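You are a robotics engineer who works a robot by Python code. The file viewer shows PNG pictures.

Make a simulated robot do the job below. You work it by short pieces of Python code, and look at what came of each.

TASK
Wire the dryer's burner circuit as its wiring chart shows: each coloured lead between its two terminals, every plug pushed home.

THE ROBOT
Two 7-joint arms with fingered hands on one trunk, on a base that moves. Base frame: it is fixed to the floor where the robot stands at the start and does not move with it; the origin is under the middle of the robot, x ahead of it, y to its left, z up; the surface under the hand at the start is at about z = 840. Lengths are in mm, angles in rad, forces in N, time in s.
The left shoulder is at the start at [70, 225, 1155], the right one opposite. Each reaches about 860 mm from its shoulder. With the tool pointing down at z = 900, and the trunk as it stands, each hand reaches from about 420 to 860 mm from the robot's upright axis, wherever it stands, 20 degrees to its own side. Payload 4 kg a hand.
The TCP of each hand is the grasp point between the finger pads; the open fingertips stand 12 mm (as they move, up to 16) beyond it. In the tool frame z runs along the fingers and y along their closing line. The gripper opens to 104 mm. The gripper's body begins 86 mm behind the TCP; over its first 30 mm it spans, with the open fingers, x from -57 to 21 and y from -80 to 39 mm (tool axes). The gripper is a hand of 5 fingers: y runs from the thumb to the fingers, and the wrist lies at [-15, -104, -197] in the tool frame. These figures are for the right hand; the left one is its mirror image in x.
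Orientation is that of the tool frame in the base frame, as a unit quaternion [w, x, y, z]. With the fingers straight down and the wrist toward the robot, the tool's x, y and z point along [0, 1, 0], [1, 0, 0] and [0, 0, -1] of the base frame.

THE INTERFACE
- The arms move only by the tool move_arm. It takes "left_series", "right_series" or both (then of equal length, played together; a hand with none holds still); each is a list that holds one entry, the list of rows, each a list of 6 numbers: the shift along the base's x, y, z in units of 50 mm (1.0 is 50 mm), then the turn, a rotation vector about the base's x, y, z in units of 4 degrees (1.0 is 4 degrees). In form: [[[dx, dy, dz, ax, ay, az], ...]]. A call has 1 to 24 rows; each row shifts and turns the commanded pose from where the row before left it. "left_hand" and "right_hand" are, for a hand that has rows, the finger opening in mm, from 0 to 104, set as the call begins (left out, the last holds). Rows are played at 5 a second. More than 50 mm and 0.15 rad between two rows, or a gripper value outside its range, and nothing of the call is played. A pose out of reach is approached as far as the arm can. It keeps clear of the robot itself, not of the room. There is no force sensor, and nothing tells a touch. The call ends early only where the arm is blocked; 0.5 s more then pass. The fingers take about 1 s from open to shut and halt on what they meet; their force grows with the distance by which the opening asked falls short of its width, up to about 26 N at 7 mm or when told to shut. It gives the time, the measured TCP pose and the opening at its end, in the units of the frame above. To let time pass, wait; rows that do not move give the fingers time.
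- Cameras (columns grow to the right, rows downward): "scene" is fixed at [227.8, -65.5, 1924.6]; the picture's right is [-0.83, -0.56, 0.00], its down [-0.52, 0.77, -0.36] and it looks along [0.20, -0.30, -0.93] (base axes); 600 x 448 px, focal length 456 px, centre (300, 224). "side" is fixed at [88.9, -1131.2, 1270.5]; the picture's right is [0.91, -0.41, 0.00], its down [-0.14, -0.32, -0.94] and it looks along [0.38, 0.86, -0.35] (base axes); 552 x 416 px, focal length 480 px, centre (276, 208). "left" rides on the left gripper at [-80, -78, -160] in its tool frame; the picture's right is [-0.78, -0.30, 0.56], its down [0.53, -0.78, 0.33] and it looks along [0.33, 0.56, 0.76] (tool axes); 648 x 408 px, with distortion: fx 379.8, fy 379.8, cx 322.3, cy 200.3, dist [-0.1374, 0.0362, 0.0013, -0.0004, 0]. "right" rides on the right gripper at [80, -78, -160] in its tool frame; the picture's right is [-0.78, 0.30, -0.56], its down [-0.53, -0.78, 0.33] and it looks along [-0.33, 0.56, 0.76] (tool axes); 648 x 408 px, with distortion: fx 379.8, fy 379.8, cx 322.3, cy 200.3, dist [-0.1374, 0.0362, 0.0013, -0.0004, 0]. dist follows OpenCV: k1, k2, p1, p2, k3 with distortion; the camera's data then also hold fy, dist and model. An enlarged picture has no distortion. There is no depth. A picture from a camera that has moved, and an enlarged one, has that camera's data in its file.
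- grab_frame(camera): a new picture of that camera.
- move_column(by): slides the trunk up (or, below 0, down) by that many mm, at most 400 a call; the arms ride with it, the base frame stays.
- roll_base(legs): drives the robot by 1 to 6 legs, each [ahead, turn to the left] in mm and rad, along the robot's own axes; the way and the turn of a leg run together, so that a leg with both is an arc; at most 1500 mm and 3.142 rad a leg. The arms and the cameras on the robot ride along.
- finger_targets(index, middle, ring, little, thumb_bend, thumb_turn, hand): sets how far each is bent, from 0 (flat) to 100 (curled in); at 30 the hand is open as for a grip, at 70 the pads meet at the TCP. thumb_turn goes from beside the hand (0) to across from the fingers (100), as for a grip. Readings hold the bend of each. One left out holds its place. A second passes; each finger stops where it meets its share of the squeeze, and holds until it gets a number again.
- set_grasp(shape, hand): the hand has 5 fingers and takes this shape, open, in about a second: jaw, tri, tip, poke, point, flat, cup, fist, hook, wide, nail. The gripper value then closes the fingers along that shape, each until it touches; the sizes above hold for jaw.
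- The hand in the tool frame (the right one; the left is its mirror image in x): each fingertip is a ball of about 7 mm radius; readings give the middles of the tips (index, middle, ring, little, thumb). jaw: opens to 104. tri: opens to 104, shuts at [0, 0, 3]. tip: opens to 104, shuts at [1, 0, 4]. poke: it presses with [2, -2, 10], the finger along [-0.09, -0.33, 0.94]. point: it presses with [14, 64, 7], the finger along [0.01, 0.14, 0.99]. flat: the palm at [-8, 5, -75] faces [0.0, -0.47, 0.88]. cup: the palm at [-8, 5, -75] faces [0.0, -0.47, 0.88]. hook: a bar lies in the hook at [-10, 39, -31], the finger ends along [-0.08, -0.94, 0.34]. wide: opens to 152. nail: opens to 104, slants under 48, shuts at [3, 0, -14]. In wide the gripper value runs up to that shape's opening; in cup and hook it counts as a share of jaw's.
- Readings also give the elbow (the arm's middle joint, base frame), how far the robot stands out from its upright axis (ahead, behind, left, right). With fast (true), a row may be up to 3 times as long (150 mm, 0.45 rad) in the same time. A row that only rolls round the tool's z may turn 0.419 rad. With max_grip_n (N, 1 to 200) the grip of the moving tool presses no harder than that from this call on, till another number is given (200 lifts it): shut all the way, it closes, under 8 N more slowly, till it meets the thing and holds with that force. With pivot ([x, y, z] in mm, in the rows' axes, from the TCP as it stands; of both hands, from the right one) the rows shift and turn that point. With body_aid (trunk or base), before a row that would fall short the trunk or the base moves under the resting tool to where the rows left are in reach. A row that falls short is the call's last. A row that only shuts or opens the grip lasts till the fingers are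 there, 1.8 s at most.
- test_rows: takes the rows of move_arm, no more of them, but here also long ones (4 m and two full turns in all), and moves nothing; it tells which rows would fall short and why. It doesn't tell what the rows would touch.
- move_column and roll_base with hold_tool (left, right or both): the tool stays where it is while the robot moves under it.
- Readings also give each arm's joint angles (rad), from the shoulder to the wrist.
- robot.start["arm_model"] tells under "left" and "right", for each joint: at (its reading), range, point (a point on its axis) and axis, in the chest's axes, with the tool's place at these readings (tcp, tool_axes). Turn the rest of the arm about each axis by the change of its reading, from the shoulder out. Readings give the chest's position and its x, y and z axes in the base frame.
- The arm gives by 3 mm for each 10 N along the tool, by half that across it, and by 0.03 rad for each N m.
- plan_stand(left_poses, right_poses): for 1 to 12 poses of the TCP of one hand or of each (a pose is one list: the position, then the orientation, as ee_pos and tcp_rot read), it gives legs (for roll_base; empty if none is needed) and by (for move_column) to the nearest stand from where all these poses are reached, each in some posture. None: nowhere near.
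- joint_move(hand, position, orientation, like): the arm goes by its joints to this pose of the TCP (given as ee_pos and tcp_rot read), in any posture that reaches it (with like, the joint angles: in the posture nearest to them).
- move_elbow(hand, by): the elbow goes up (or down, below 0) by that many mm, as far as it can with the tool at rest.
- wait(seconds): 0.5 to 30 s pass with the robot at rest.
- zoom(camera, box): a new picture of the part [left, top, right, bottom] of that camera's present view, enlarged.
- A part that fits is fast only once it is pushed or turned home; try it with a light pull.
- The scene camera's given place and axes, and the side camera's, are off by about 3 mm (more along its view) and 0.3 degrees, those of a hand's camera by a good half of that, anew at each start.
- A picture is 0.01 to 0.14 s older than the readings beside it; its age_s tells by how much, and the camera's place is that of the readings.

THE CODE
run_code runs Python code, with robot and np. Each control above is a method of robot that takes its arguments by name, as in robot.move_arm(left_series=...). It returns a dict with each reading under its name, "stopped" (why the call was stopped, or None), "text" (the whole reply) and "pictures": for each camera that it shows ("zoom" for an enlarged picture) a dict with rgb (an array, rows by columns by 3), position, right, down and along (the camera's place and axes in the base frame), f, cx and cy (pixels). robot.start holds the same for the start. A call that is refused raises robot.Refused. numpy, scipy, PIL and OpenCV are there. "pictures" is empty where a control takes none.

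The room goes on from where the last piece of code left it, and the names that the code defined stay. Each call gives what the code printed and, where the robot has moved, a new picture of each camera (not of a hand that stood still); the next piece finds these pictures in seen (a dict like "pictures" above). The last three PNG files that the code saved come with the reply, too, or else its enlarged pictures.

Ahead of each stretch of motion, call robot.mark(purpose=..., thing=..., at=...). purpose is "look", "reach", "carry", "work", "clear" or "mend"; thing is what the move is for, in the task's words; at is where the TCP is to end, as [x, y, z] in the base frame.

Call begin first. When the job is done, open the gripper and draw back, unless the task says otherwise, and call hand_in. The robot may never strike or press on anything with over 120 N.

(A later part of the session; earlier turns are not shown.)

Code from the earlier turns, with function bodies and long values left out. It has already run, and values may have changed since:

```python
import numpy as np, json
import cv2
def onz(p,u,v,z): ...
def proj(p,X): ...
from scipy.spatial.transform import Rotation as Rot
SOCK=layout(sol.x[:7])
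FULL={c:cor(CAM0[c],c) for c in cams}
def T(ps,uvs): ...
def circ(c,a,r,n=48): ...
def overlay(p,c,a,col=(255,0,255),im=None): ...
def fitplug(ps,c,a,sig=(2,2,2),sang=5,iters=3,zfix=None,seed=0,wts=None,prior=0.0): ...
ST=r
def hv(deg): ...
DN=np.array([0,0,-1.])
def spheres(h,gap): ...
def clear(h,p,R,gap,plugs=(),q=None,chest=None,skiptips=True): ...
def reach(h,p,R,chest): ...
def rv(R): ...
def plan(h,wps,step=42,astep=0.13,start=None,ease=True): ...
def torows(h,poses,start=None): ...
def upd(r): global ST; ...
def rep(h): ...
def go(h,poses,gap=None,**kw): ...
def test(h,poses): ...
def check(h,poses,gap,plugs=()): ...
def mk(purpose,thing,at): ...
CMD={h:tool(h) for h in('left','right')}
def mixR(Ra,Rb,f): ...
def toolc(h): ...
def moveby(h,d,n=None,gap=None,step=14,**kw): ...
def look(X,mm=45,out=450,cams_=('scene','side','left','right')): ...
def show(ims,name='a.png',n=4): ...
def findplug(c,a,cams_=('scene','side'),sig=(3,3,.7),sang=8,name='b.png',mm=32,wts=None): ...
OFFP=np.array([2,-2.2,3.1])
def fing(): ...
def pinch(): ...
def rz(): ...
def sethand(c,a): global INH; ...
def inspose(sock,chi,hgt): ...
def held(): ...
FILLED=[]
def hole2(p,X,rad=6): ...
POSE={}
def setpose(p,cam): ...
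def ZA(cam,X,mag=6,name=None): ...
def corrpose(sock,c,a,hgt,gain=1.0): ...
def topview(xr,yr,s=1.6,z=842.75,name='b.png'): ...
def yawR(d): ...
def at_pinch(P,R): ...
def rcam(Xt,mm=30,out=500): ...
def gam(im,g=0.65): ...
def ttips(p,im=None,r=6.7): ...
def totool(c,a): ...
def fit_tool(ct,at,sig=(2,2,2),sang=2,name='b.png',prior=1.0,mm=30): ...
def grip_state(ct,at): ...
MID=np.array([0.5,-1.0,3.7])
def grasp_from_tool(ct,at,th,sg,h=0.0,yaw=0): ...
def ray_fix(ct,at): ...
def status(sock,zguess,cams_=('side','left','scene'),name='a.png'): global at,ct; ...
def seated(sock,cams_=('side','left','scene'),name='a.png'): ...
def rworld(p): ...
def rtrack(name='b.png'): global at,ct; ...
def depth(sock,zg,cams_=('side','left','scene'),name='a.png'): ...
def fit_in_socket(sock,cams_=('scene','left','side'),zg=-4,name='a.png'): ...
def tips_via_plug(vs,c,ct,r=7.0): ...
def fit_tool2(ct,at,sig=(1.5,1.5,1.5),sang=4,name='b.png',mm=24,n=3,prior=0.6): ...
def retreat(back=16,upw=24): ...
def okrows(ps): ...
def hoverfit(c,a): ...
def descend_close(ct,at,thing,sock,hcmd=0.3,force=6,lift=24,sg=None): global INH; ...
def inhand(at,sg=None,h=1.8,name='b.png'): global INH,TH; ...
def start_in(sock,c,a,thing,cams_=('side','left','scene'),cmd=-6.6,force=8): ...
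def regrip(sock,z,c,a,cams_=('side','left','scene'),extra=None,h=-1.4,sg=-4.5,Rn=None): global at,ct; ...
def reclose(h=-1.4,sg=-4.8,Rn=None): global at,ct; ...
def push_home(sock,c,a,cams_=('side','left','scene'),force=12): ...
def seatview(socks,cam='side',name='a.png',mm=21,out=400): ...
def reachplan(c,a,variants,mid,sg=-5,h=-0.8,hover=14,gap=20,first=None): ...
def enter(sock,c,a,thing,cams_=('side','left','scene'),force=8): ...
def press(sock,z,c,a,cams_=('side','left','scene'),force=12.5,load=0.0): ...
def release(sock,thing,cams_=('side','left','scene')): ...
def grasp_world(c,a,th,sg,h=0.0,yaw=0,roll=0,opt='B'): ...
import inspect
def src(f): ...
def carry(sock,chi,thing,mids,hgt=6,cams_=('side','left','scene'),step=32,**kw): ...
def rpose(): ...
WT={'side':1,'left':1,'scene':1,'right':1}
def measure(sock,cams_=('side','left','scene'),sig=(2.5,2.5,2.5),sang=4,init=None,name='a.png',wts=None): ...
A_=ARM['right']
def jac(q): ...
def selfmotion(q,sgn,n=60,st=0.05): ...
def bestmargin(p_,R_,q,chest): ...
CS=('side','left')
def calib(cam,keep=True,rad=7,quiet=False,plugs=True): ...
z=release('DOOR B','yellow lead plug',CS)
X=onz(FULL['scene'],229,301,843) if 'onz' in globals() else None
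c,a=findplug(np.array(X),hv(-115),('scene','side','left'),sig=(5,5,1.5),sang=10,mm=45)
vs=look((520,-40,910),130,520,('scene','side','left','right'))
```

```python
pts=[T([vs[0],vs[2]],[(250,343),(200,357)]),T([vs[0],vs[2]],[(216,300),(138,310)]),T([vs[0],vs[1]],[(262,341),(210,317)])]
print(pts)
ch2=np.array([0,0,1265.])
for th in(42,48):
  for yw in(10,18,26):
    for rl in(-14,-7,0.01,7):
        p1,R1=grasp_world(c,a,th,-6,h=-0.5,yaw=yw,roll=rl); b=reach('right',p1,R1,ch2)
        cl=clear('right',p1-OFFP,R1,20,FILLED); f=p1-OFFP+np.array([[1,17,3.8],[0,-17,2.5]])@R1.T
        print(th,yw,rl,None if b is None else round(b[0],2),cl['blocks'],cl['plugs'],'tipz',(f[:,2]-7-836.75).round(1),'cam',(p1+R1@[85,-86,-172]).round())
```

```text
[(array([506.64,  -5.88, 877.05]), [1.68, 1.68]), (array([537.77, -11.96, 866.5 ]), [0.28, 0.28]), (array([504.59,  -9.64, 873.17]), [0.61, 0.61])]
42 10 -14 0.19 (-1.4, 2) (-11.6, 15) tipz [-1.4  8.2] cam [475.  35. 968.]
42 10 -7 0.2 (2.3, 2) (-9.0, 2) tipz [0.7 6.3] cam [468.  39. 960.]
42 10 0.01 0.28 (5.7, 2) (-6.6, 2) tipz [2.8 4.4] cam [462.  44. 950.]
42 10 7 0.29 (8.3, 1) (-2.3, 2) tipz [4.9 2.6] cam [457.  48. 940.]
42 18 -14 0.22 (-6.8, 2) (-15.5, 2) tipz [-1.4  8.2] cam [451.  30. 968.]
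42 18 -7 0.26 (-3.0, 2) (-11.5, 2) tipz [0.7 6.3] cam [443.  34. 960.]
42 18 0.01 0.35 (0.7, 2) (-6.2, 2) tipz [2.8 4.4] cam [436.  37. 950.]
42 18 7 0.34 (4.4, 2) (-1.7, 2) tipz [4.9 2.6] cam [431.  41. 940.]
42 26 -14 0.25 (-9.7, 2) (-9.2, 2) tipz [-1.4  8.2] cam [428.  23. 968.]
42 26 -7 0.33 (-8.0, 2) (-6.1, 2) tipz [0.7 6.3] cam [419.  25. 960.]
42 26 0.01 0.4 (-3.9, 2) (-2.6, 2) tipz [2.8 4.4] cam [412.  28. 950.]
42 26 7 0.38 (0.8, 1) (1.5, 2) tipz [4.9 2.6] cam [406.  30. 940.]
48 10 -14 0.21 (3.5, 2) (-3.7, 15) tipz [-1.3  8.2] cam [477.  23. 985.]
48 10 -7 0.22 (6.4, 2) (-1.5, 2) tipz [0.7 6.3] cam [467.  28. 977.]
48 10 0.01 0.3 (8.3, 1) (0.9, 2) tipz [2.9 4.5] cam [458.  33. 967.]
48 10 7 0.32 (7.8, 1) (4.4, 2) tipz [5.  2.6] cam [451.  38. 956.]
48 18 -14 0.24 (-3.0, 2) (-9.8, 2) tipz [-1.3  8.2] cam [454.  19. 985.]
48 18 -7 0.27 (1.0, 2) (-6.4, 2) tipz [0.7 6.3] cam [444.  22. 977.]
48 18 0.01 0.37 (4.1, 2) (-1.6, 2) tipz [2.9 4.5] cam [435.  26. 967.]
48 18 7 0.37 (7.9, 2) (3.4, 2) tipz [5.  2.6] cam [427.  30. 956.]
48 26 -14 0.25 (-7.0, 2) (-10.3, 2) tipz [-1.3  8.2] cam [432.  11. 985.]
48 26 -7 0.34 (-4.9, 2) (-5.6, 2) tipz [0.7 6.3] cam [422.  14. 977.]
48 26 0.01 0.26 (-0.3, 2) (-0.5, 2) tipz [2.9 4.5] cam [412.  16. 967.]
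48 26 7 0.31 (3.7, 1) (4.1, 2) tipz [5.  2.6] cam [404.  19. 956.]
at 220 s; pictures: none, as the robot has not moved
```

```python
def polyd(X,P):
    P=np.array(P,float); D=[]
    for u,v in zip(P[:-1],P[1:]):
        t=np.clip((X-u)@(v-u)/((v-u)@(v-u)),0,1); D.append(np.linalg.norm(X-u-t[:,None]*(v-u),axis=1))
    return np.min(D,0)
def cordclear(p,R,gap,P,r=2):
    S=spheres('right',gap); X=p+S[:,:3]@R.T; d=polyd(X,P)-S[:,3]-r; i=np.argmin(d); return round(float(d[i]),1),int(S[i,4])
YC=[(543,-93,897),(542,-89,912),(536,-72,917),(520,-45,903),(505,-10,876),(538,-12,866),(533,-45,868),(520,-80,862),(505,-115,853)]
WC=[(470,-80,838.8),(487,-105,838.8),(483,-130,838.8),(473,-165,838.8),(466,-200,838.8)]
for th in(45,50):
  for yw in(-12,-4,4,12):
    for rl in(3,8,13):
        p1,R1=grasp_world(c,a,th,-6,h=-0.5,yaw=yw,roll=rl); b=reach('right',p1,R1,ch2)
        cl=clear('right',p1-OFFP,R1,20,FILLED)
        print(th,yw,rl,None if b is None else round(b[0],2),cl['blocks'],cl['plugs'],cordclear(p1-OFFP,R1,20,YC),cordclear(p1-OFFP,R1,20,WC))
```

```text
45 -12 3 0.17 (-3.1, 1) (8.7, 15) (2.9, 15) (-2.1, 3)
45 -12 8 0.17 (-2.7, 1) (8.7, 15) (2.7, 15) (-3.5, 3)
45 -12 13 0.17 (-1.7, 1) (9.1, 15) (3.4, 15) (-4.9, 3)
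45 -4 3 0.2 (0.9, 1) (4.8, 15) (0.8, 15) (-1.8, 3)
45 -4 8 0.22 (1.0, 1) (6.3, 15) (2.5, 15) (-3.2, 3)
45 -4 13 0.23 (1.4, 1) (8.0, 2) (3.4, 15) (-4.5, 3)
45 4 3 0.27 (5.0, 1) (1.5, 2) (-1.4, 15) (-1.7, 3)
45 4 8 0.27 (4.8, 1) (3.2, 2) (0.7, 15) (-2.9, 3)
45 4 13 0.25 (4.8, 1) (5.5, 2) (3.7, 15) (-4.2, 3)
45 12 3 0.33 (7.9, 2) (-1.6, 2) (-2.0, 15) (-1.6, 3)
45 12 8 0.31 (9.1, 1) (1.2, 2) (1.8, 2) (-2.8, 3)
45 12 13 0.3 (8.9, 1) (4.4, 2) (5.4, 2) (-4.1, 3)
50 -12 3 0.17 (-3.5, 1) (15.2, 15) (10.5, 15) (-2.1, 3)
50 -12 8 0.2 (-2.8, 1) (15.3, 15) (10.6, 15) (-3.5, 3)
50 -12 13 0.2 (-1.3, 1) (15.8, 15) (11.3, 15) (-4.8, 3)
50 -4 3 0.23 (0.6, 1) (11.7, 15) (8.7, 15) (-1.8, 3)
50 -4 8 0.24 (0.9, 1) (13.2, 15) (9.6, 15) (-3.1, 3)
50 -4 13 0.27 (1.4, 1) (14.0, 2) (10.6, 15) (-4.5, 3)
50 4 3 0.29 (4.5, 1) (7.7, 2) (5.8, 15) (-1.6, 3)
50 4 8 0.29 (4.4, 1) (9.5, 2) (7.9, 15) (-2.9, 3)
50 4 13 0.28 (4.6, 1) (11.2, 2) (10.7, 15) (-4.2, 3)
50 12 3 0.36 (9.0, 1) (3.9, 2) (4.3, 15) (-1.6, 3)
50 12 8 0.34 (8.7, 1) (6.6, 2) (7.3, 2) (-2.8, 3)
50 12 13 0.32 (8.6, 1) (9.5, 2) (10.8, 2) (-4.1, 3)
at 220 s; pictures: none, as the robot has not moved
```

```python
SG=-6; p1,R1=grasp_world(c,a,48,SG,h=-0.5,yaw=7,roll=4)
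print(clear('right',p1-OFFP,R1,20,FILLED),cordclear(p1-OFFP,R1,20,YC))
ch2=np.array([0,0,1265.]); b=reach('right',p1,R1,ch2); print(b)
pr,Rr=retreat(20,26); q0=np.array(ST['right_joint angles']); ch=np.array(ST['chest position'])
qs=bestmargin(pr,Rr,q0,ch)[0]; print('start',np.round(qs,2))
for fr,P in((1.0,(475,-165,960)),(0.6,(470,-190,1000)),(0.3,(470,-190,1000))):
    ph,Rh=at_pinch(P,mixR(Rr,R1,fr)); q,e,ea=A_.ik(ph-ch2,Rh,b[1],60,0.15); print(fr,np.round(q,2),round(e,1))
    for t in(0,.2,.4,.6,.8,1):
        tt,RR,_,_=A_.fk(qs*(1-t)+q*t); print('   ',(tt+ch2).round(),RR[:,2].round(2))
print(np.degrees(np.linalg.norm(rv(R1@Rr.T))))
```

```text
{'table': (9.9, 1), 'chart': (174.8, 2), 'blocks': (6.3, 1), 'plugs': (4.1, 2)} (2.6, 15)
(np.float64(0.3141015904940657), array([ 0.23, -0.09, -0.54,  1.65, -0.79, -1.69,  0.58]))
start [-1.04  2.46  0.53  2.01  0.13 -0.33  2.81]
1.0 [ 0.22 -0.23 -0.41  1.96 -0.96 -1.8   0.19] 0.0
    [ 545. -117. 1019.] [ 0.03  0.61 -0.8 ]
    [ 596. -380. 1076.] [ 0.56  0.15 -0.82]
    [ 525. -547. 1039.] [ 0.58 -0.36 -0.73]
    [ 459. -539.  936.] [ 0.28 -0.58 -0.76]
    [ 459. -380.  883.] [ 0.   -0.55 -0.84]
    [ 475. -164.  964.] [-0.11 -0.45 -0.89]
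0.6 [ 0.29 -0.08 -0.15  2.26 -0.32 -1.95  0.2 ] 0.0
    [ 545. -117. 1019.] [ 0.03  0.61 -0.8 ]
    [ 593. -345. 1095.] [ 0.55  0.22 -0.81]
    [ 537. -499. 1087.] [ 0.61 -0.21 -0.76]
    [ 477. -509. 1009.] [ 0.37 -0.36 -0.85]
    [ 467. -383.  955.] [ 0.12 -0.21 -0.97]
    [ 470. -190. 1004.] [-0.02 -0.03 -1.  ]
0.3 [ 0.27  0.54 -0.22  2.29  0.52 -1.67  0.86] 0.0
    [ 545. -117. 1019.] [ 0.03  0.61 -0.8 ]
    [ 587. -304. 1082.] [ 0.44  0.35 -0.83]
    [ 549. -430. 1082.] [ 0.54  0.1  -0.84]
    [ 501. -444. 1026.] [ 0.41  0.05 -0.91]
    [ 481. -347.  982.] [ 0.21  0.19 -0.96]
    [ 470. -192. 1004.] [ 0.02  0.31 -0.95]
66.88171471674599
at 220 s; pictures: none, as the robot has not moved
```

```python
res=[]
t0=A_.fk(qs)[0]+ch2
for y in(-200,-250,-300,-350):
  for x in(420,470):
    for z in(1000,1040):
      for fr in(0,.3,.6):
        ph,Rh=at_pinch((x,y,z),mixR(Rr,R1,fr)); q,e,ea=A_.ik(ph-ch2,Rh,np.array([.3,.7,-.2,2.2,.5,-1.5,1.]),60,0.15)
        if e>1.5: continue
        for qq,el,m in [(q,0,np.minimum(q-A_.lo,A_.hi-q).min())]+selfmotion(q,1,24,0.1)[3::4]:
            if m<0.2: continue
            Pth=np.array([A_.fk(qs*(1-t)+qq*t)[0]+ch2 for t in np.linspace(0,1,13)])
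            dev=polyd(Pth,[Pth[0],Pth[-1]]).max(); sink=min(Pth[0,2],Pth[-1,2])-Pth[:,2].min()
            L=np.linalg.norm(np.diff(Pth,axis=0),axis=1).sum()+np.linalg.norm(ph-p1)
            if dev<175 and sink<35: res.append((round(L),round(dev),round(sink),x,y,z,fr,np.round(qq,2),round(Pth[:,0].max())))
res.sort(key=lambda r:r[0])
for r_ in res[:8]: print(r_)
```

```text
(426, 52, 0, 420, -250, 1000, 0, array([-0.79,  1.49,  0.39,  2.28,  1.09, -0.46,  1.14]), 545)
(477, 43, 0, 470, -300, 1040, 0, array([-0.92,  1.55,  0.69,  2.08,  1.6 , -0.52,  0.72]), 554)
(486, 85, 0, 420, -250, 1000, 0, array([-0.53,  1.38,  0.2 ,  2.28,  1.14, -0.57,  1.03]), 548)
(503, 58, 0, 470, -300, 1040, 0, array([-0.64,  1.54,  0.42,  2.08,  1.59, -0.54,  0.72]), 559)
(527, 76, 1, 420, -300, 1000, 0, array([-0.76,  1.28,  0.5 ,  2.18,  1.44, -0.63,  0.67]), 553)
(548, 58, 1, 470, -350, 1000, 0, array([-0.76,  1.49,  0.45,  1.93,  1.85, -0.5 ,  0.35]), 563)
(551, 75, 0, 420, -300, 1040, 0, array([-0.78,  1.28,  0.66,  2.22,  1.49, -0.74,  0.7 ]), 556)
(559, 77, 0, 470, -300, 1040, 0, array([-0.35,  1.47,  0.17,  2.08,  1.56, -0.61,  0.73]), 566)
at 220 s; pictures: none, as the robot has not moved
```

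```python
for r_ in [r for r in res if r[7][1]<1.15 and r[7][0]>-0.2][:8]: print(r_)
```

```text
(705, 173, 5, 470, -250, 1000, 0, array([-0.03,  0.92,  0.03,  2.13,  1.14, -1.05,  0.75]), 581)
(716, 162, 0, 470, -250, 1040, 0, array([ 0.04,  0.98,  0.05,  2.17,  1.2 , -1.11,  0.82]), 583)
(725, 151, 0, 470, -300, 1000, 0.3, array([ 0.1 ,  1.12, -0.12,  2.19,  0.92, -1.2 ,  0.93]), 583)
(732, 149, 1, 470, -300, 1000, 0, array([-0.12,  0.95,  0.18,  2.04,  1.3 , -1.04,  0.58]), 588)
(740, 138, 0, 470, -300, 1040, 0, array([-0.07,  1.01,  0.22,  2.08,  1.34, -1.1 ,  0.65]), 591)
(745, 135, 0, 470, -350, 1000, 0.3, array([-0.08,  1.14,  0.09,  2.11,  1.04, -1.14,  0.76]), 589)
(795, 147, 0, 470, -350, 1000, 0, array([-0.17,  0.96,  0.3 ,  1.93,  1.43, -1.08,  0.4 ]), 599)
(798, 134, 0, 470, -350, 1040, 0, array([-0.13,  1.01,  0.34,  1.96,  1.46, -1.14,  0.47]), 601)
at 220 s; pictures: none, as the robot has not moved
```

```python
ps=plan('right',[(pr,Rr)],step=12,ease=False)
if okrows(ps):
    mk('clear','yellow lead plug',pr+[0,0,110]); go('right',ps)
    dz=1265-ST['chest position'][2]; z0=ST['right_ee_pos'][2]
    r=robot.move_column(by=float(dz),hold_tool='left'); upd(r); print(r['stopped'],ST['chest position'],ST['right_ee_pos'],ST['left_ee_pos'])
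    CMD['right']=(pr+[0,0,ST['right_ee_pos'][2]-z0],Rr)
    if ST['right_ee_pos'][2]>1000:
        ph,Rh=at_pinch((470,-300,1000),mixR(Rr,R1,.3)); qx=Rot.from_matrix(Rh).as_quat()
        mk('reach','yellow lead plug',p1)
        r=robot.joint_move(hand='right',position=[float(v) for v in ph],orientation=[float(qx[i]) for i in(3,0,1,2)],like=[0.1,1.12,-0.12,2.19,0.92,-1.2,0.93]); upd(r)
        CMD['right']=(ph,Rh); print(r['stopped'],ST['right_joint angles']); rep('right')
```

```text
t=221.4 right at [ 543.2 -119.7  913.6] err [-1.72 -1.36  2.14] rot [ 0.32  0.19 -0.11] gap 22.4 chest z 1153.7 elbow [299.5, -432.9, 1265.4] stopped None
None [0.6, 0.8, 1263.5] [541.7, -119.7, 1024.1] [537.6, 233.2, 977.5]
None [0.094, 1.114, -0.119, 2.192, 0.929, -1.194, 0.923]
t=226.6 right at [ 468.8 -302.1 1003.6] err [-1.04 -0.5  -0.09] rot [0.21 0.07 0.24] gap 22.4 chest z 1265.9 elbow [102.0, -522.5, 1119.9] stopped None
at 227 s; pictures: scene, right, side
```

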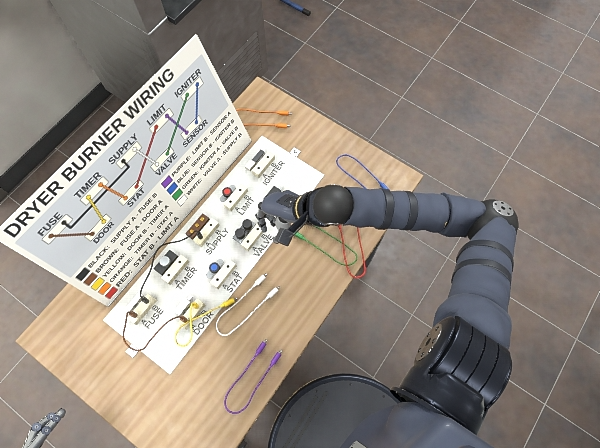

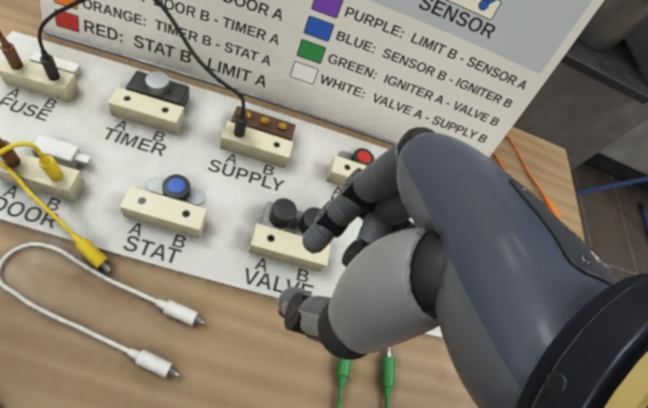

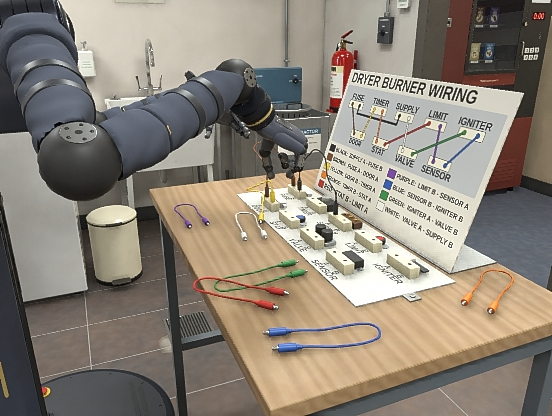

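```python
calib('left',False,plugs=False)
c,a=findplug(c,a,('scene','side','left'),sig=(2,2,1),sang=4,mm=32,name=None)
p1,R1=grasp_world(c,a,48,SG,h=-0.5,yaw=7,roll=4); p0,R0=CMD['right']
ps=plan('right',[at_pinch((478,-200,935),mixR(R0,R1,.7)),(p1+[-4,-6,40],mixR(R0,R1,.97)),(p1+[0,0,15],R1,14)],step=34)
print(check('right',ps+[(p1,R1)],20,FILLED),min(cordclear(p-OFFP,R,20,YC) for p,R in ps))
if okrows(ps+[(p1-[0,0,2],R1)]):
    go('right',ps,gap=19); fing(); print(ST['right_joint angles'])
    ct,at=hoverfit(c,a)
    show([gam(p['rgb'],.7) for p in look(c+[15,15,25],70,420,('side','scene','left'))],'a.png')
```

```text
calib left [ 0.55 -2.49 -5.39  0.08 -0.06 -0.19] {'TIMER A': 0.0, 'TIMER B': 0.0, 'SUPPLY B': 0.1, 'LIMIT A': 0.0, 'LIMIT B': 0.1, 'IGNITER A': 0.1, 'IGNITER B': 0.0, 'STAT A': 0.3, 'STAT B': 0.0, 'VALVE A': 0.0, 'VALVE B': 0.1, 'SENSOR A': 0.0, 'SENSOR B': 0.0}
plug [ 490.43 -144.23  845.78] az -116.7 el -14.2 score 0.32
(12, 0.02, {'table': (12.8, 1, 11), 'chart': (173.5, 2, 11), 'blocks': (3.3, 1, 11), 'plugs': (7.0, 2, 11)}) (10.3, 2)
t=229.3 right at [ 496.6 -140.9  868.5] err [ 0.31 -0.69  0.06] rot [ 0.03 -0.02  0.01] gap 20.3 chest z 1265.7 elbow [245.0, -278.0, 991.1] stopped None
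  tips [0.2, 15.6, 3.4] [-0.1, -17.4, 3.1] gap 20.3 pinchCMD [ 496.   -141.71  864.72]
[0.529, 0.218, -0.976, 1.681, -0.305, -1.958, 0.948]
{'s': -10.2, 'h': 14.7, 'lat': -3.3, 'sep': 33.0, 'th': 48.0, 'skew': -6.7} 0.25 offset [-1.61  0.34 -0.2 ]
at 229 s; pictures: scene, right, side, b.png, a.png
```

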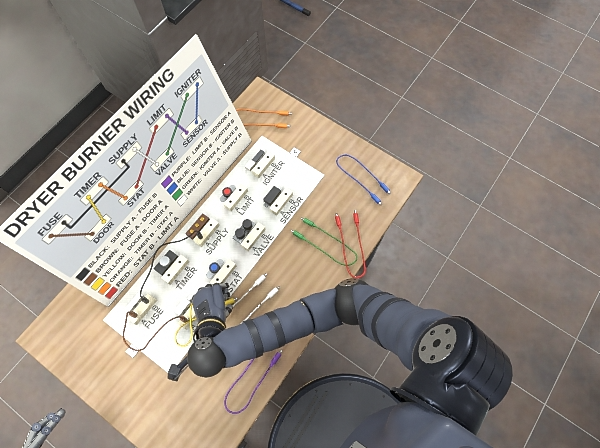

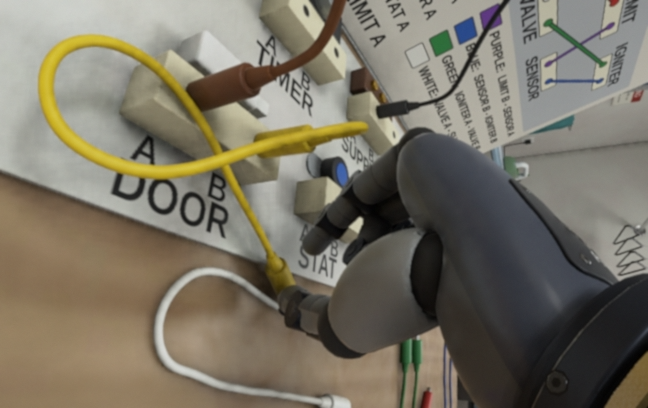

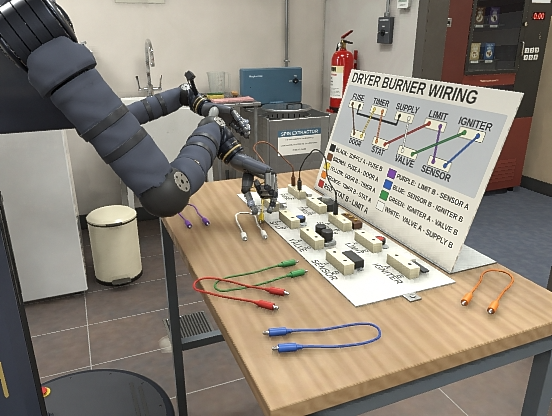

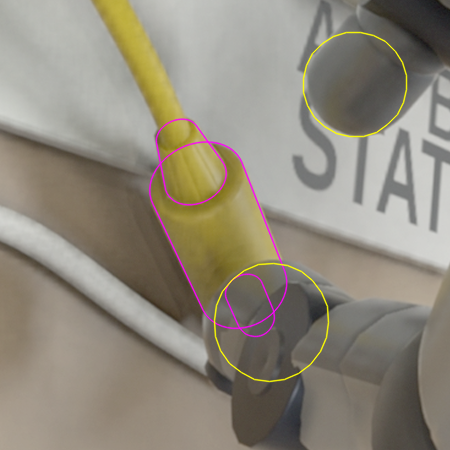

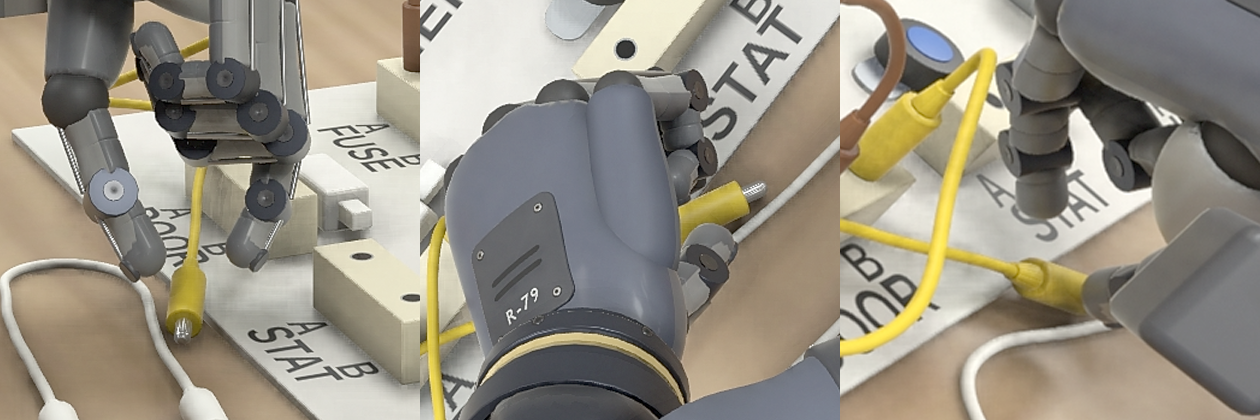

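```python
def descend(ct,at,hcmd=-0.6,sg=None,name='a.png'):
    p,R=CMD['right']; cw=p+R@ct; aw=R@at; dw=np.cross(R[:,1],aw); dw*=np.sign(dw@DN)/np.linalg.norm(dw); sg=SG if sg is None else sg
    p1=cw+aw*sg-dw*hcmd-R@MID
    ps=plan('right',[(p1+[0,0,4],R),(p1,R,5)],step=8,ease=False)
    if not okrows(ps): return None
    go('right',ps)
    c1,a1,s_=fit_tool2(R.T@(cw-p1),at,(1,1,1.5),1.5,name,n=2); g=grip_state(c1,a1); print('down',g,round(s_,2)); return c1,a1,g
def close_(c1,a1,force=6):
    global ct,at
    moveby('right',[0,0,0],2,gap=0,max_grip_n=force); fing()
    a2=a1*[1,0.4,1]; a2/=np.linalg.norm(a2)
    ct,at,s_=fit_tool2(c1,a2,(1.3,1.3,1.3),4,mm=22); g=grip_state(ct,at); print('closed',g,round(s_,2)); return g
c1,a1,g=descend(ct,at,-0.6,sg=-5.5)
if -1.6<g['h']<1.0 and abs(g['lat'])<3: close_(c1,a1)
```

```text
t=230.1 right at [ 497.2 -139.2  855.5] err [2.74 1.08 2.45] rot [ 0.06 -0.31 -0.09] gap 20.3 chest z 1265.7 elbow [238.7, -279.8, 987.5] stopped None
down {'s': -5.7, 'h': 1.5, 'lat': -1.9, 'sep': 33.0, 'th': 48.4, 'skew': -6.6} 0.28
at 230 s; pictures: scene, right, side, a.png
```

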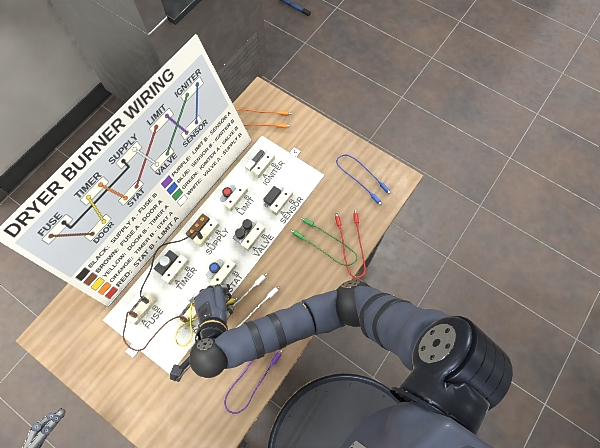

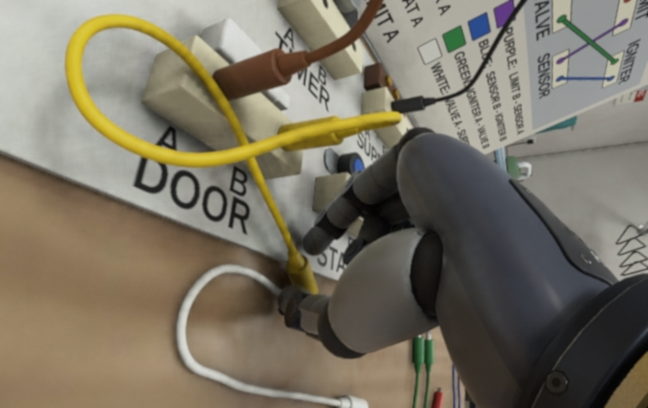

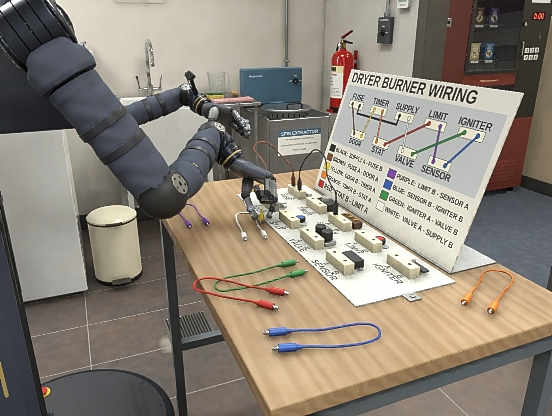

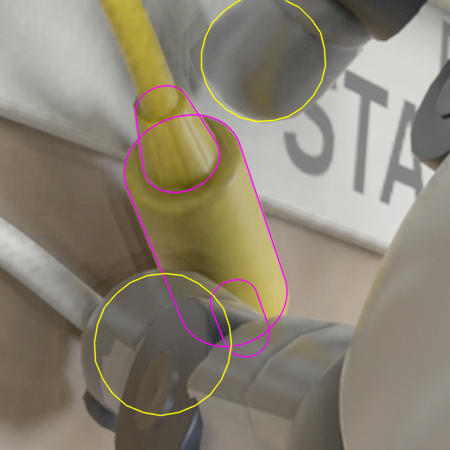

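```python
show([gam(p['rgb'],.6) for p in look(c+[12,12,12],42,520,('side','left'))],'a.png'); print(ST['right_joint angles'],ST['right_fingertips'])
```

```text
[0.513, 0.216, -0.981, 1.655, -0.314, -1.927, 0.967] [[0.2, 15.6, 3.4], [-7.1, -2.7, -46.7], [-25.4, -7.2, -55.3], [-36.3, -8.7, -61.6], [-0.1, -17.4, 3.1]]
at 230 s; pictures: a.png
```

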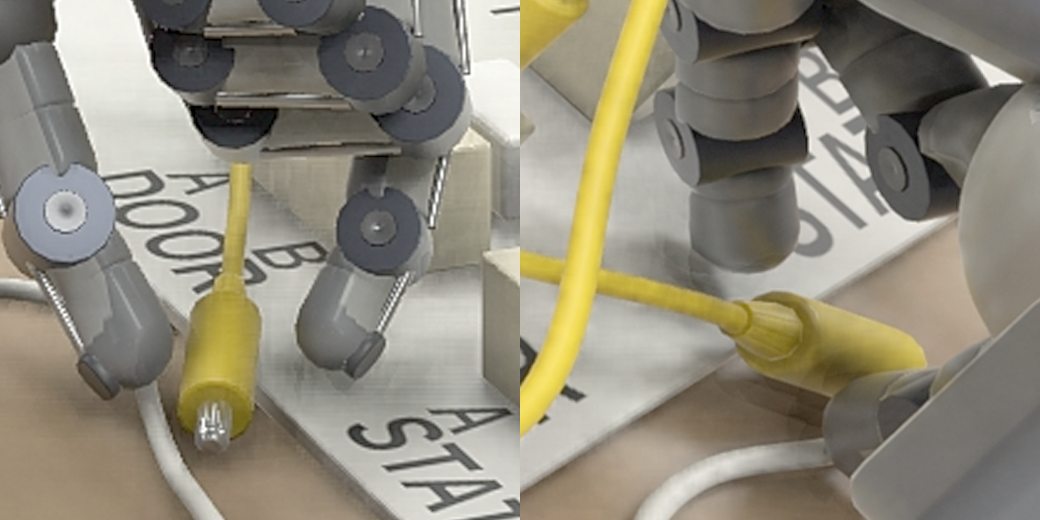

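```python
g=close_(c1,a1)
show([gam(p['rgb'],.6) for p in look(c+[5,5,8],36,460,('side','left'))],'a.png')
```

```text
t=231.8 right at [ 497.  -140.   856.6] err [2.54 0.28 3.55] rot [ 0.24 -0.28  0.16] gap 4.9 chest z 1265.7 elbow [239.9, -278.8, 989.2] stopped None
  tips [0.4, 11.0, 5.5] [0.7, -10.7, 3.1] gap 4.9 pinchCMD [ 494.16 -141.78  849.33]
closed {'s': -4.6, 'h': 0.7, 'lat': 0.2, 'sep': 21.8, 'th': 46.5, 'skew': -4.5} 0.25
at 232 s; pictures: scene, right, side, b.png, a.png
```

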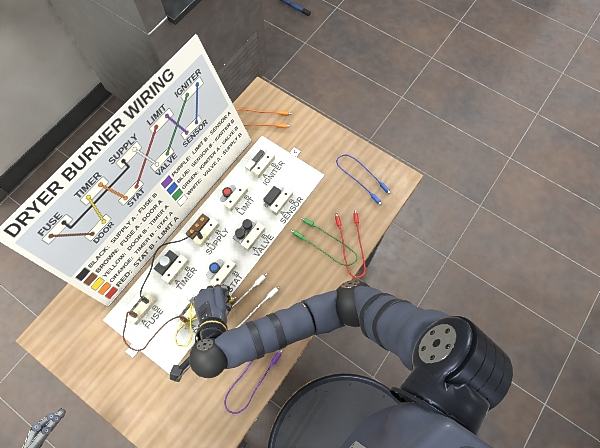

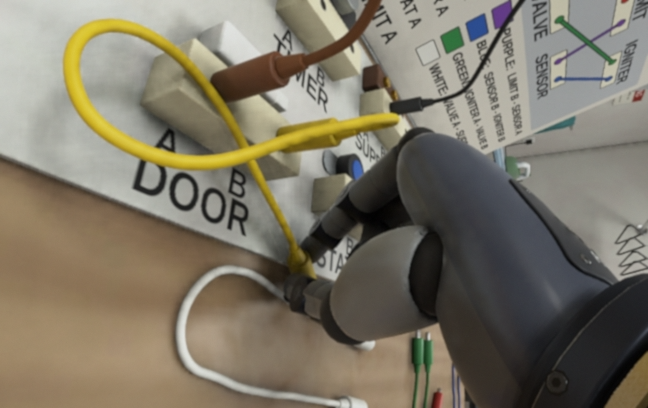

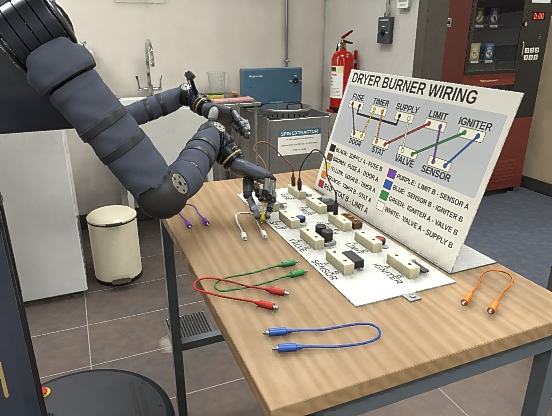

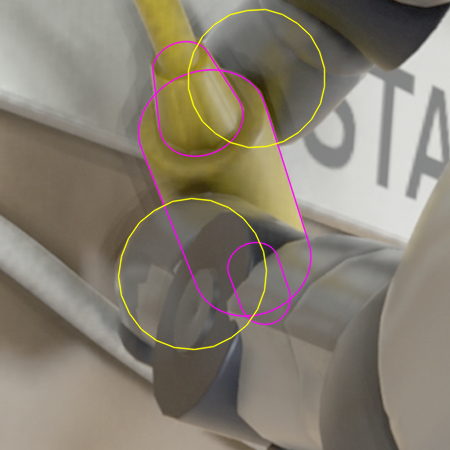

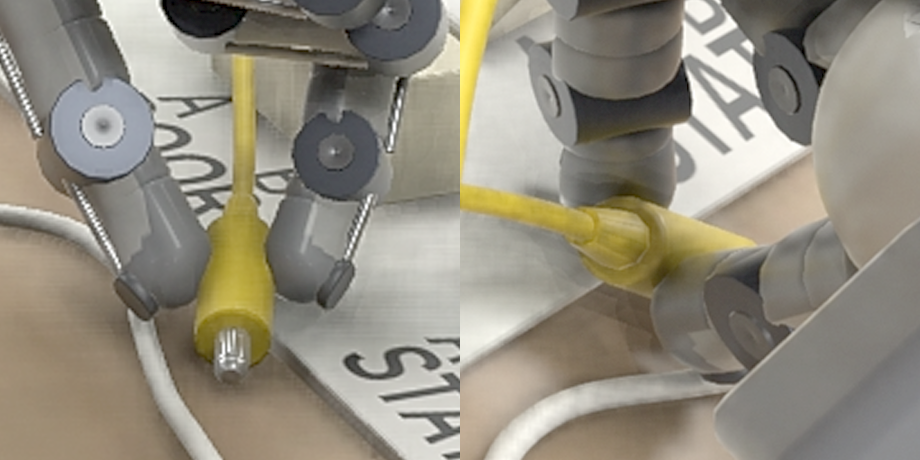

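```python
INH=(ct,at); TH=g['th']
BK=[(642,-233,898),(645,-230,920),(655,-200,955),(672,-160,980),(675,-130,983),(660,-80,965),(650,-45,930),(647,-37,898)]
for chi in(10,25,40,55,70):
    pe,Re=inspose('TIMER A',chi,-9.5); b=reach('right',pe,Re,ch2)
    print(chi,None if b is None else round(b[0],2),clear('right',pe-OFFP,Re,22,FILLED),cordclear(pe-OFFP,Re,22,BK),cordclear(pe-OFFP+[0,0,30],Re,22,BK),cordclear(pe-OFFP,Re,22,YC[:4]))
```

```text
10 0.36 {'table': (34.4, 13), 'chart': (75.4, 0), 'blocks': (6.7, 14), 'plugs': (16.9, 18)} (43.2, 4) (32.8, 2) (-3.5, 18)
25 0.47 {'table': (34.4, 13), 'chart': (71.2, 0), 'blocks': (9.1, 13), 'plugs': (18.2, 18)} (42.2, 2) (25.5, 2) (7.9, 18)
40 0.56 {'table': (34.4, 13), 'chart': (65.6, 1), 'blocks': (13.1, 12), 'plugs': (27.9, 5)} (32.0, 2) (18.2, 2) (25.9, 18)
55 0.67 {'table': (34.4, 13), 'chart': (59.6, 1), 'blocks': (12.0, 13), 'plugs': (26.6, 14)} (17.8, 15) (9.6, 2) (38.7, 5)
70 0.79 {'table': (34.4, 13), 'chart': (55.2, 1), 'blocks': (8.5, 13), 'plugs': (9.4, 14)} (4.6, 17) (-2.8, 17) (50.5, 5)
at 232 s; pictures: none, as the robot has not moved
```

```python
SKIP=['TIMER A']; CS=('side','left','scene')
r_=carry('TIMER A',45,'yellow lead plug',[((491,-147,866),.0),((488,-172,900),.2),((515,-185,945),.6),((600,-140,940),1.)],step=24,cams_=CS)
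if r_ is not None:
    c,a=r_; ct,at,s_=fit_tool2(ct,at,(.8,.8,.8),4,mm=22); print(grip_state(ct,at),s_,ST['right_joint angles'])
```

```text
at home {'table': (37.7, 13), 'chart': (62.5, 1), 'blocks': (18.1, 14), 'plugs': (33.5, 5)}
(18, 0.06, {'table': (22.2, 1, 0), 'chart': (68.4, 1, 17), 'blocks': (4.2, 1, 0), 'plugs': (15.7, 2, 0)})
t=235.8 right at [ 642.4 -118.1  902.8] err [-1.25  1.44  1.15] rot [ 0.19 -0.18  0.12] gap 5.6 chest z 1266.1 elbow [179.4, -283.9, 959.6] stopped None
  tips [1.1, 11.1, 3.4] [0.7, -10.7, 3.1] gap 5.6 pinchCMD [ 646.04 -117.43  899.2 ]
calib left [ 0.07  0.75  0.51 -0.01  0.01 -0.03] {'TIMER B': 0.1, 'STAT B': 0.0, 'VALVE A': 0.0, 'VALVE B': 0.0, 'FUSE A*': 0.5, 'DOOR A*': 0.2, 'FUSE B*': 0.6}
tip-socket [ 4.15 -0.7   6.64] lean deg (tip toward x,y) [ 6.57 -2.44] score 0.22
{'s': -5.6, 'h': 1.6, 'lat': -0.6, 'sep': 21.8, 'th': 47.6, 'skew': -1.7} 0.27151452516130825 [0.293, 0.211, -0.469, 1.655, -0.269, -0.929, 1.667]
at 236 s; pictures: scene, right, side, a.png, b.png
```

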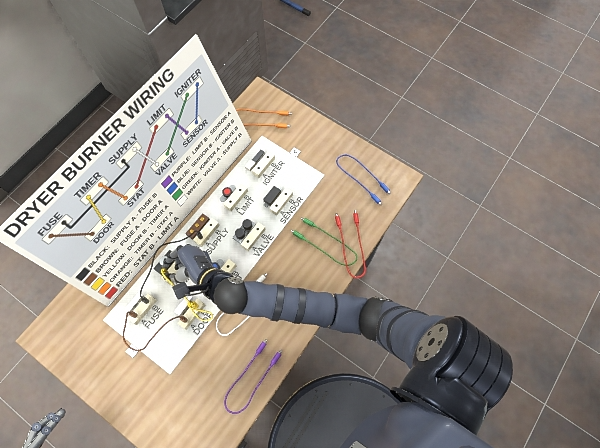

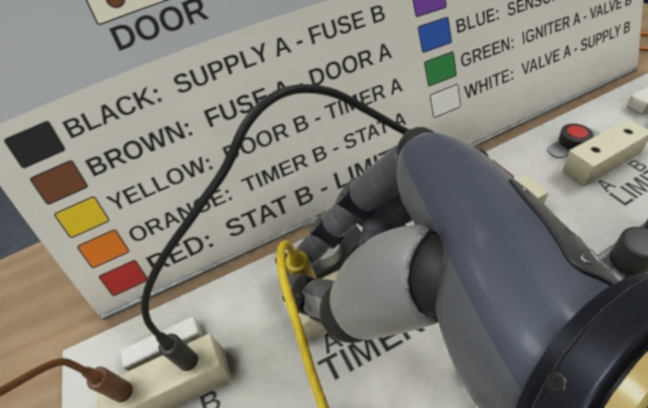

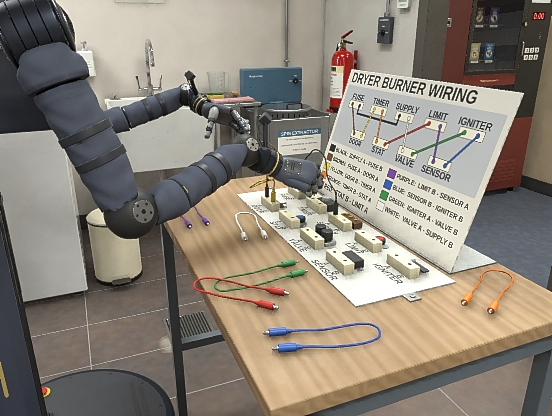

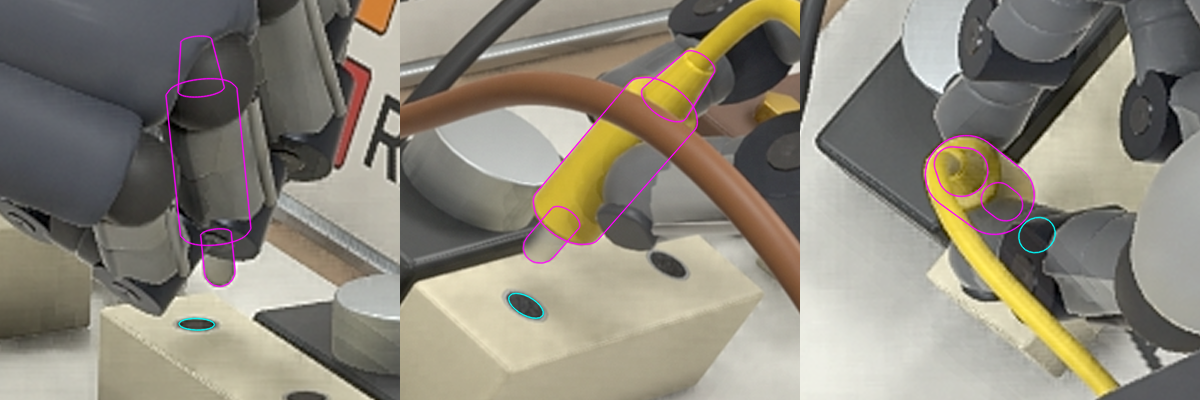

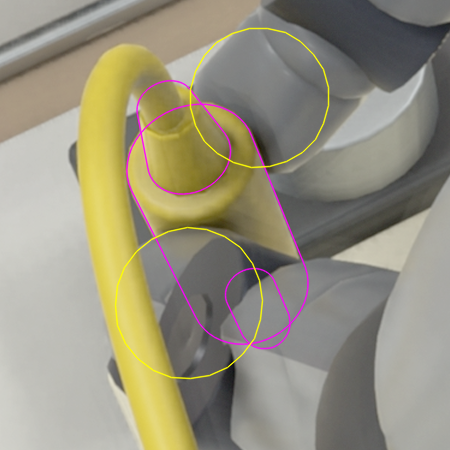

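```python
WT['side']=0.3
r_=start_in('TIMER A',c,a,'yellow lead plug',CS,force=6.5)
```

```text
t=237.2 right at [ 642.  -121.1  894.5] err [-0.84 -1.02  0.94] rot [ 0.12 -0.11  0.03] gap 5.7 chest z 1266.2 elbow [191.7, -285.4, 966.6] stopped None
tip-socket [ 1.16 -2.17 -1.99] lean deg (tip toward x,y) [-0.39 -3.78] score 0.12
NOT IN
at 237 s; pictures: scene, right, side, a.png
```

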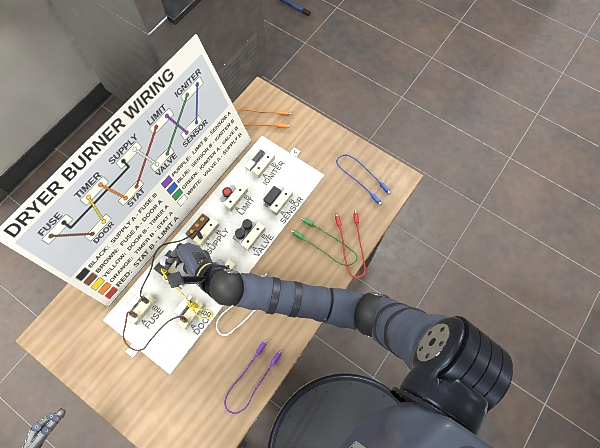

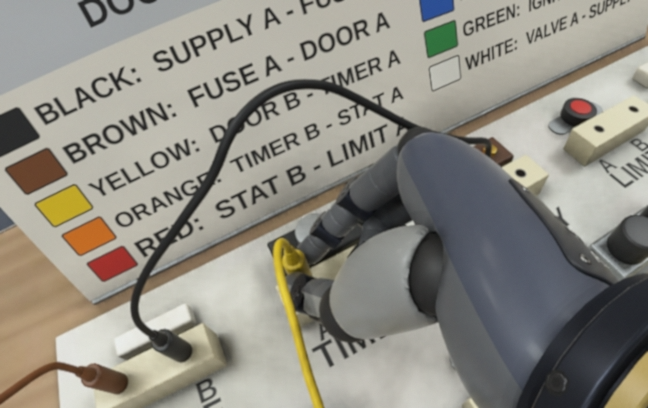

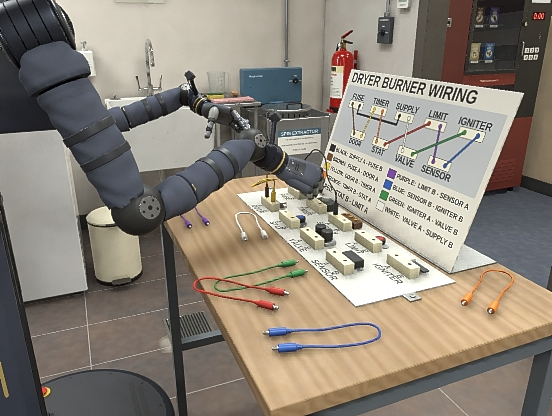

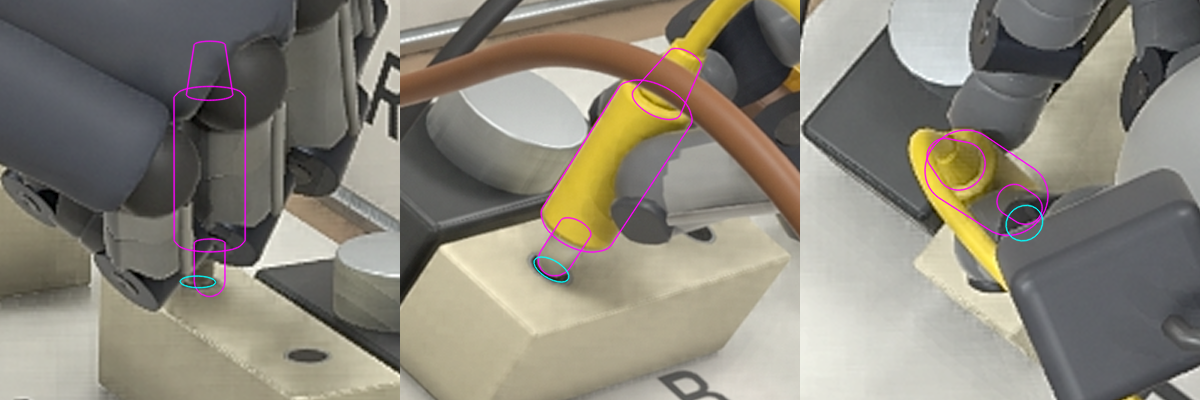

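```python
s=inspect.getsource(fitplug)
s=s.replace("wts=None,prior=0.0):","wts=None,prior=0.0,piv=None):").replace("np.cross([u,v][k-3],X-c)","np.cross([u,v][k-3],X-(c if piv is None else piv))")
s=s.replace("c=c+mu[:3]; a=Rot.from_rotvec(np.radians(mu[3]*u+mu[4]*v)).apply(a)","Q_=Rot.from_rotvec(np.radians(mu[3]*u+mu[4]*v)); c=(c if piv is None else piv+Q_.apply(c-piv))+mu[:3]; a=Q_.apply(a)")
FITSRC=s; exec(s)
def depth(sock,zg,cams_=('side','left','scene'),name='a.png',sxy=0.25):
    S=SOCK[sock]
    if 'right' in cams_: calib('right',False,quiet=True)
    vs=look(S+[0,0,16.3+zg],30,400,cams_); POSE.pop('right',None); best=None
    for i,dz in enumerate((0,-1.5,1.5)):
        r_=fitplug(vs,S+[0,0,22.3+zg+dz],DN,(sxy,sxy,1.6),2.5,wts=[WT[k] for k in cams_],piv=S,prior=0.5,seed=i)
        if best is None or r_[2]>best[2]+0.002: best=r_
    c,a,s_=best; tip=c+a*22.3; print('depth: tip-socket',tip-S,'lean',np.degrees(a[:2]),'score',round(s_,2))
    ims=[]
    for p in vs:
        im=overlay(p,c,a,im=gam(p['rgb'],.75))
        cv2.polylines(im,[np.round((proj(p,circ(S,DN,3.0,24))-.5)*16).astype(np.int32)],True,(0,255,255),1,cv2.LINE_AA,4); ims.append(im)
    show(ims,name); return (tip-S)[2],c,a
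WT['side']=0.15
z,c,a=depth('TIMER A',-1.6,CS); rtrack(); print(grip_state(ct,at))
show([gam(p['rgb'],.6) for p in look(SOCK['TIMER A']+[0,0,5],12,450,('side','left'))],'c.png')
```

```text
depth: tip-socket [ 0.13 -0.03 -0.85] lean [-2.35 -0.43] score 0.12
  in-hand shift [1.5  0.02 0.69] turn 0.7 th 48.3 score 0.23
{'s': -5.3, 'h': 3.5, 'lat': -0.2, 'sep': 22.0, 'th': 48.3, 'skew': -1.6}
at 237 s; pictures: a.png, b.png, c.png
```

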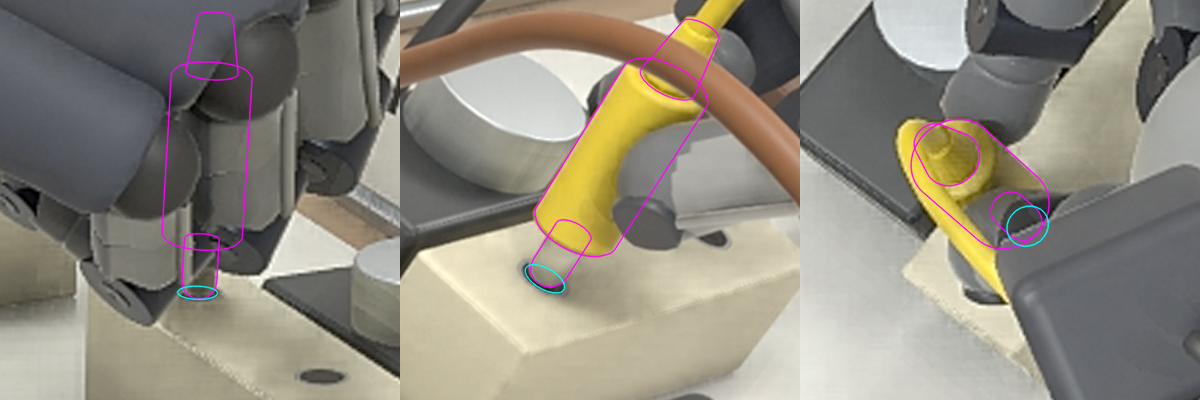

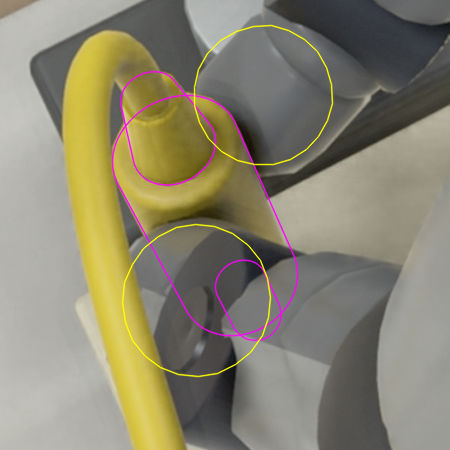

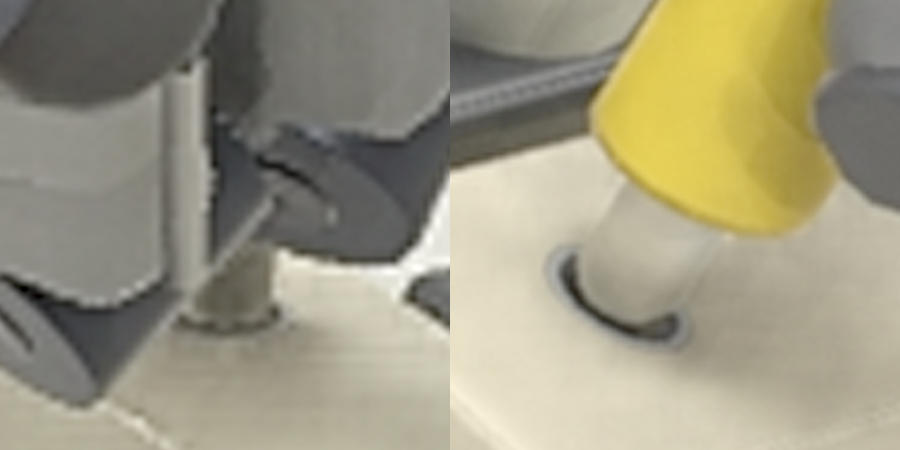

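```python
p,R=CMD['right']
r=robot.move_arm(right_series=[torows('right',[(p+[-1.3,-0.6,-6.0],R)])]); CMD['right']=(p+[-1.3,-0.6,-6.0],R); f1=r['right_fingertips']
r=robot.move_arm(right_series=[[[0,0,0,0,0,0]]],right_hand=18); upd(r); print(f1[0],f1[4]); rep('right')
z,c,a=depth('TIMER A',-3.5,CS)
d=np.cross([0,1,0],at); d*=np.sign(d[2])/np.linalg.norm(d)
ct,at,s_=fit_tool2(MID+d*4.5+at*2,at,(2,2,2),2.5,mm=25); print('loose',grip_state(ct,at),round(s_,2))
```

```text
[1.2, 6.9, 2.7] [1.4, -7.6, 2.2]
t=239.2 right at [ 640.8 -120.6  888.5] err [-0.74  0.08  0.94] rot [0.06 0.03 0.01] gap 16.3 chest z 1266.1 elbow [191.4, -286.2, 967.4] stopped None
depth: tip-socket [ 0.22  0.14 -0.72] lean [10.07  0.43] score 0.18
loose {'s': -3.2, 'h': 3.0, 'lat': -1.4, 'sep': 32.8, 'th': 46.9, 'skew': -1.6} 0.27
at 239 s; pictures: scene, right, side, a.png, b.png
```

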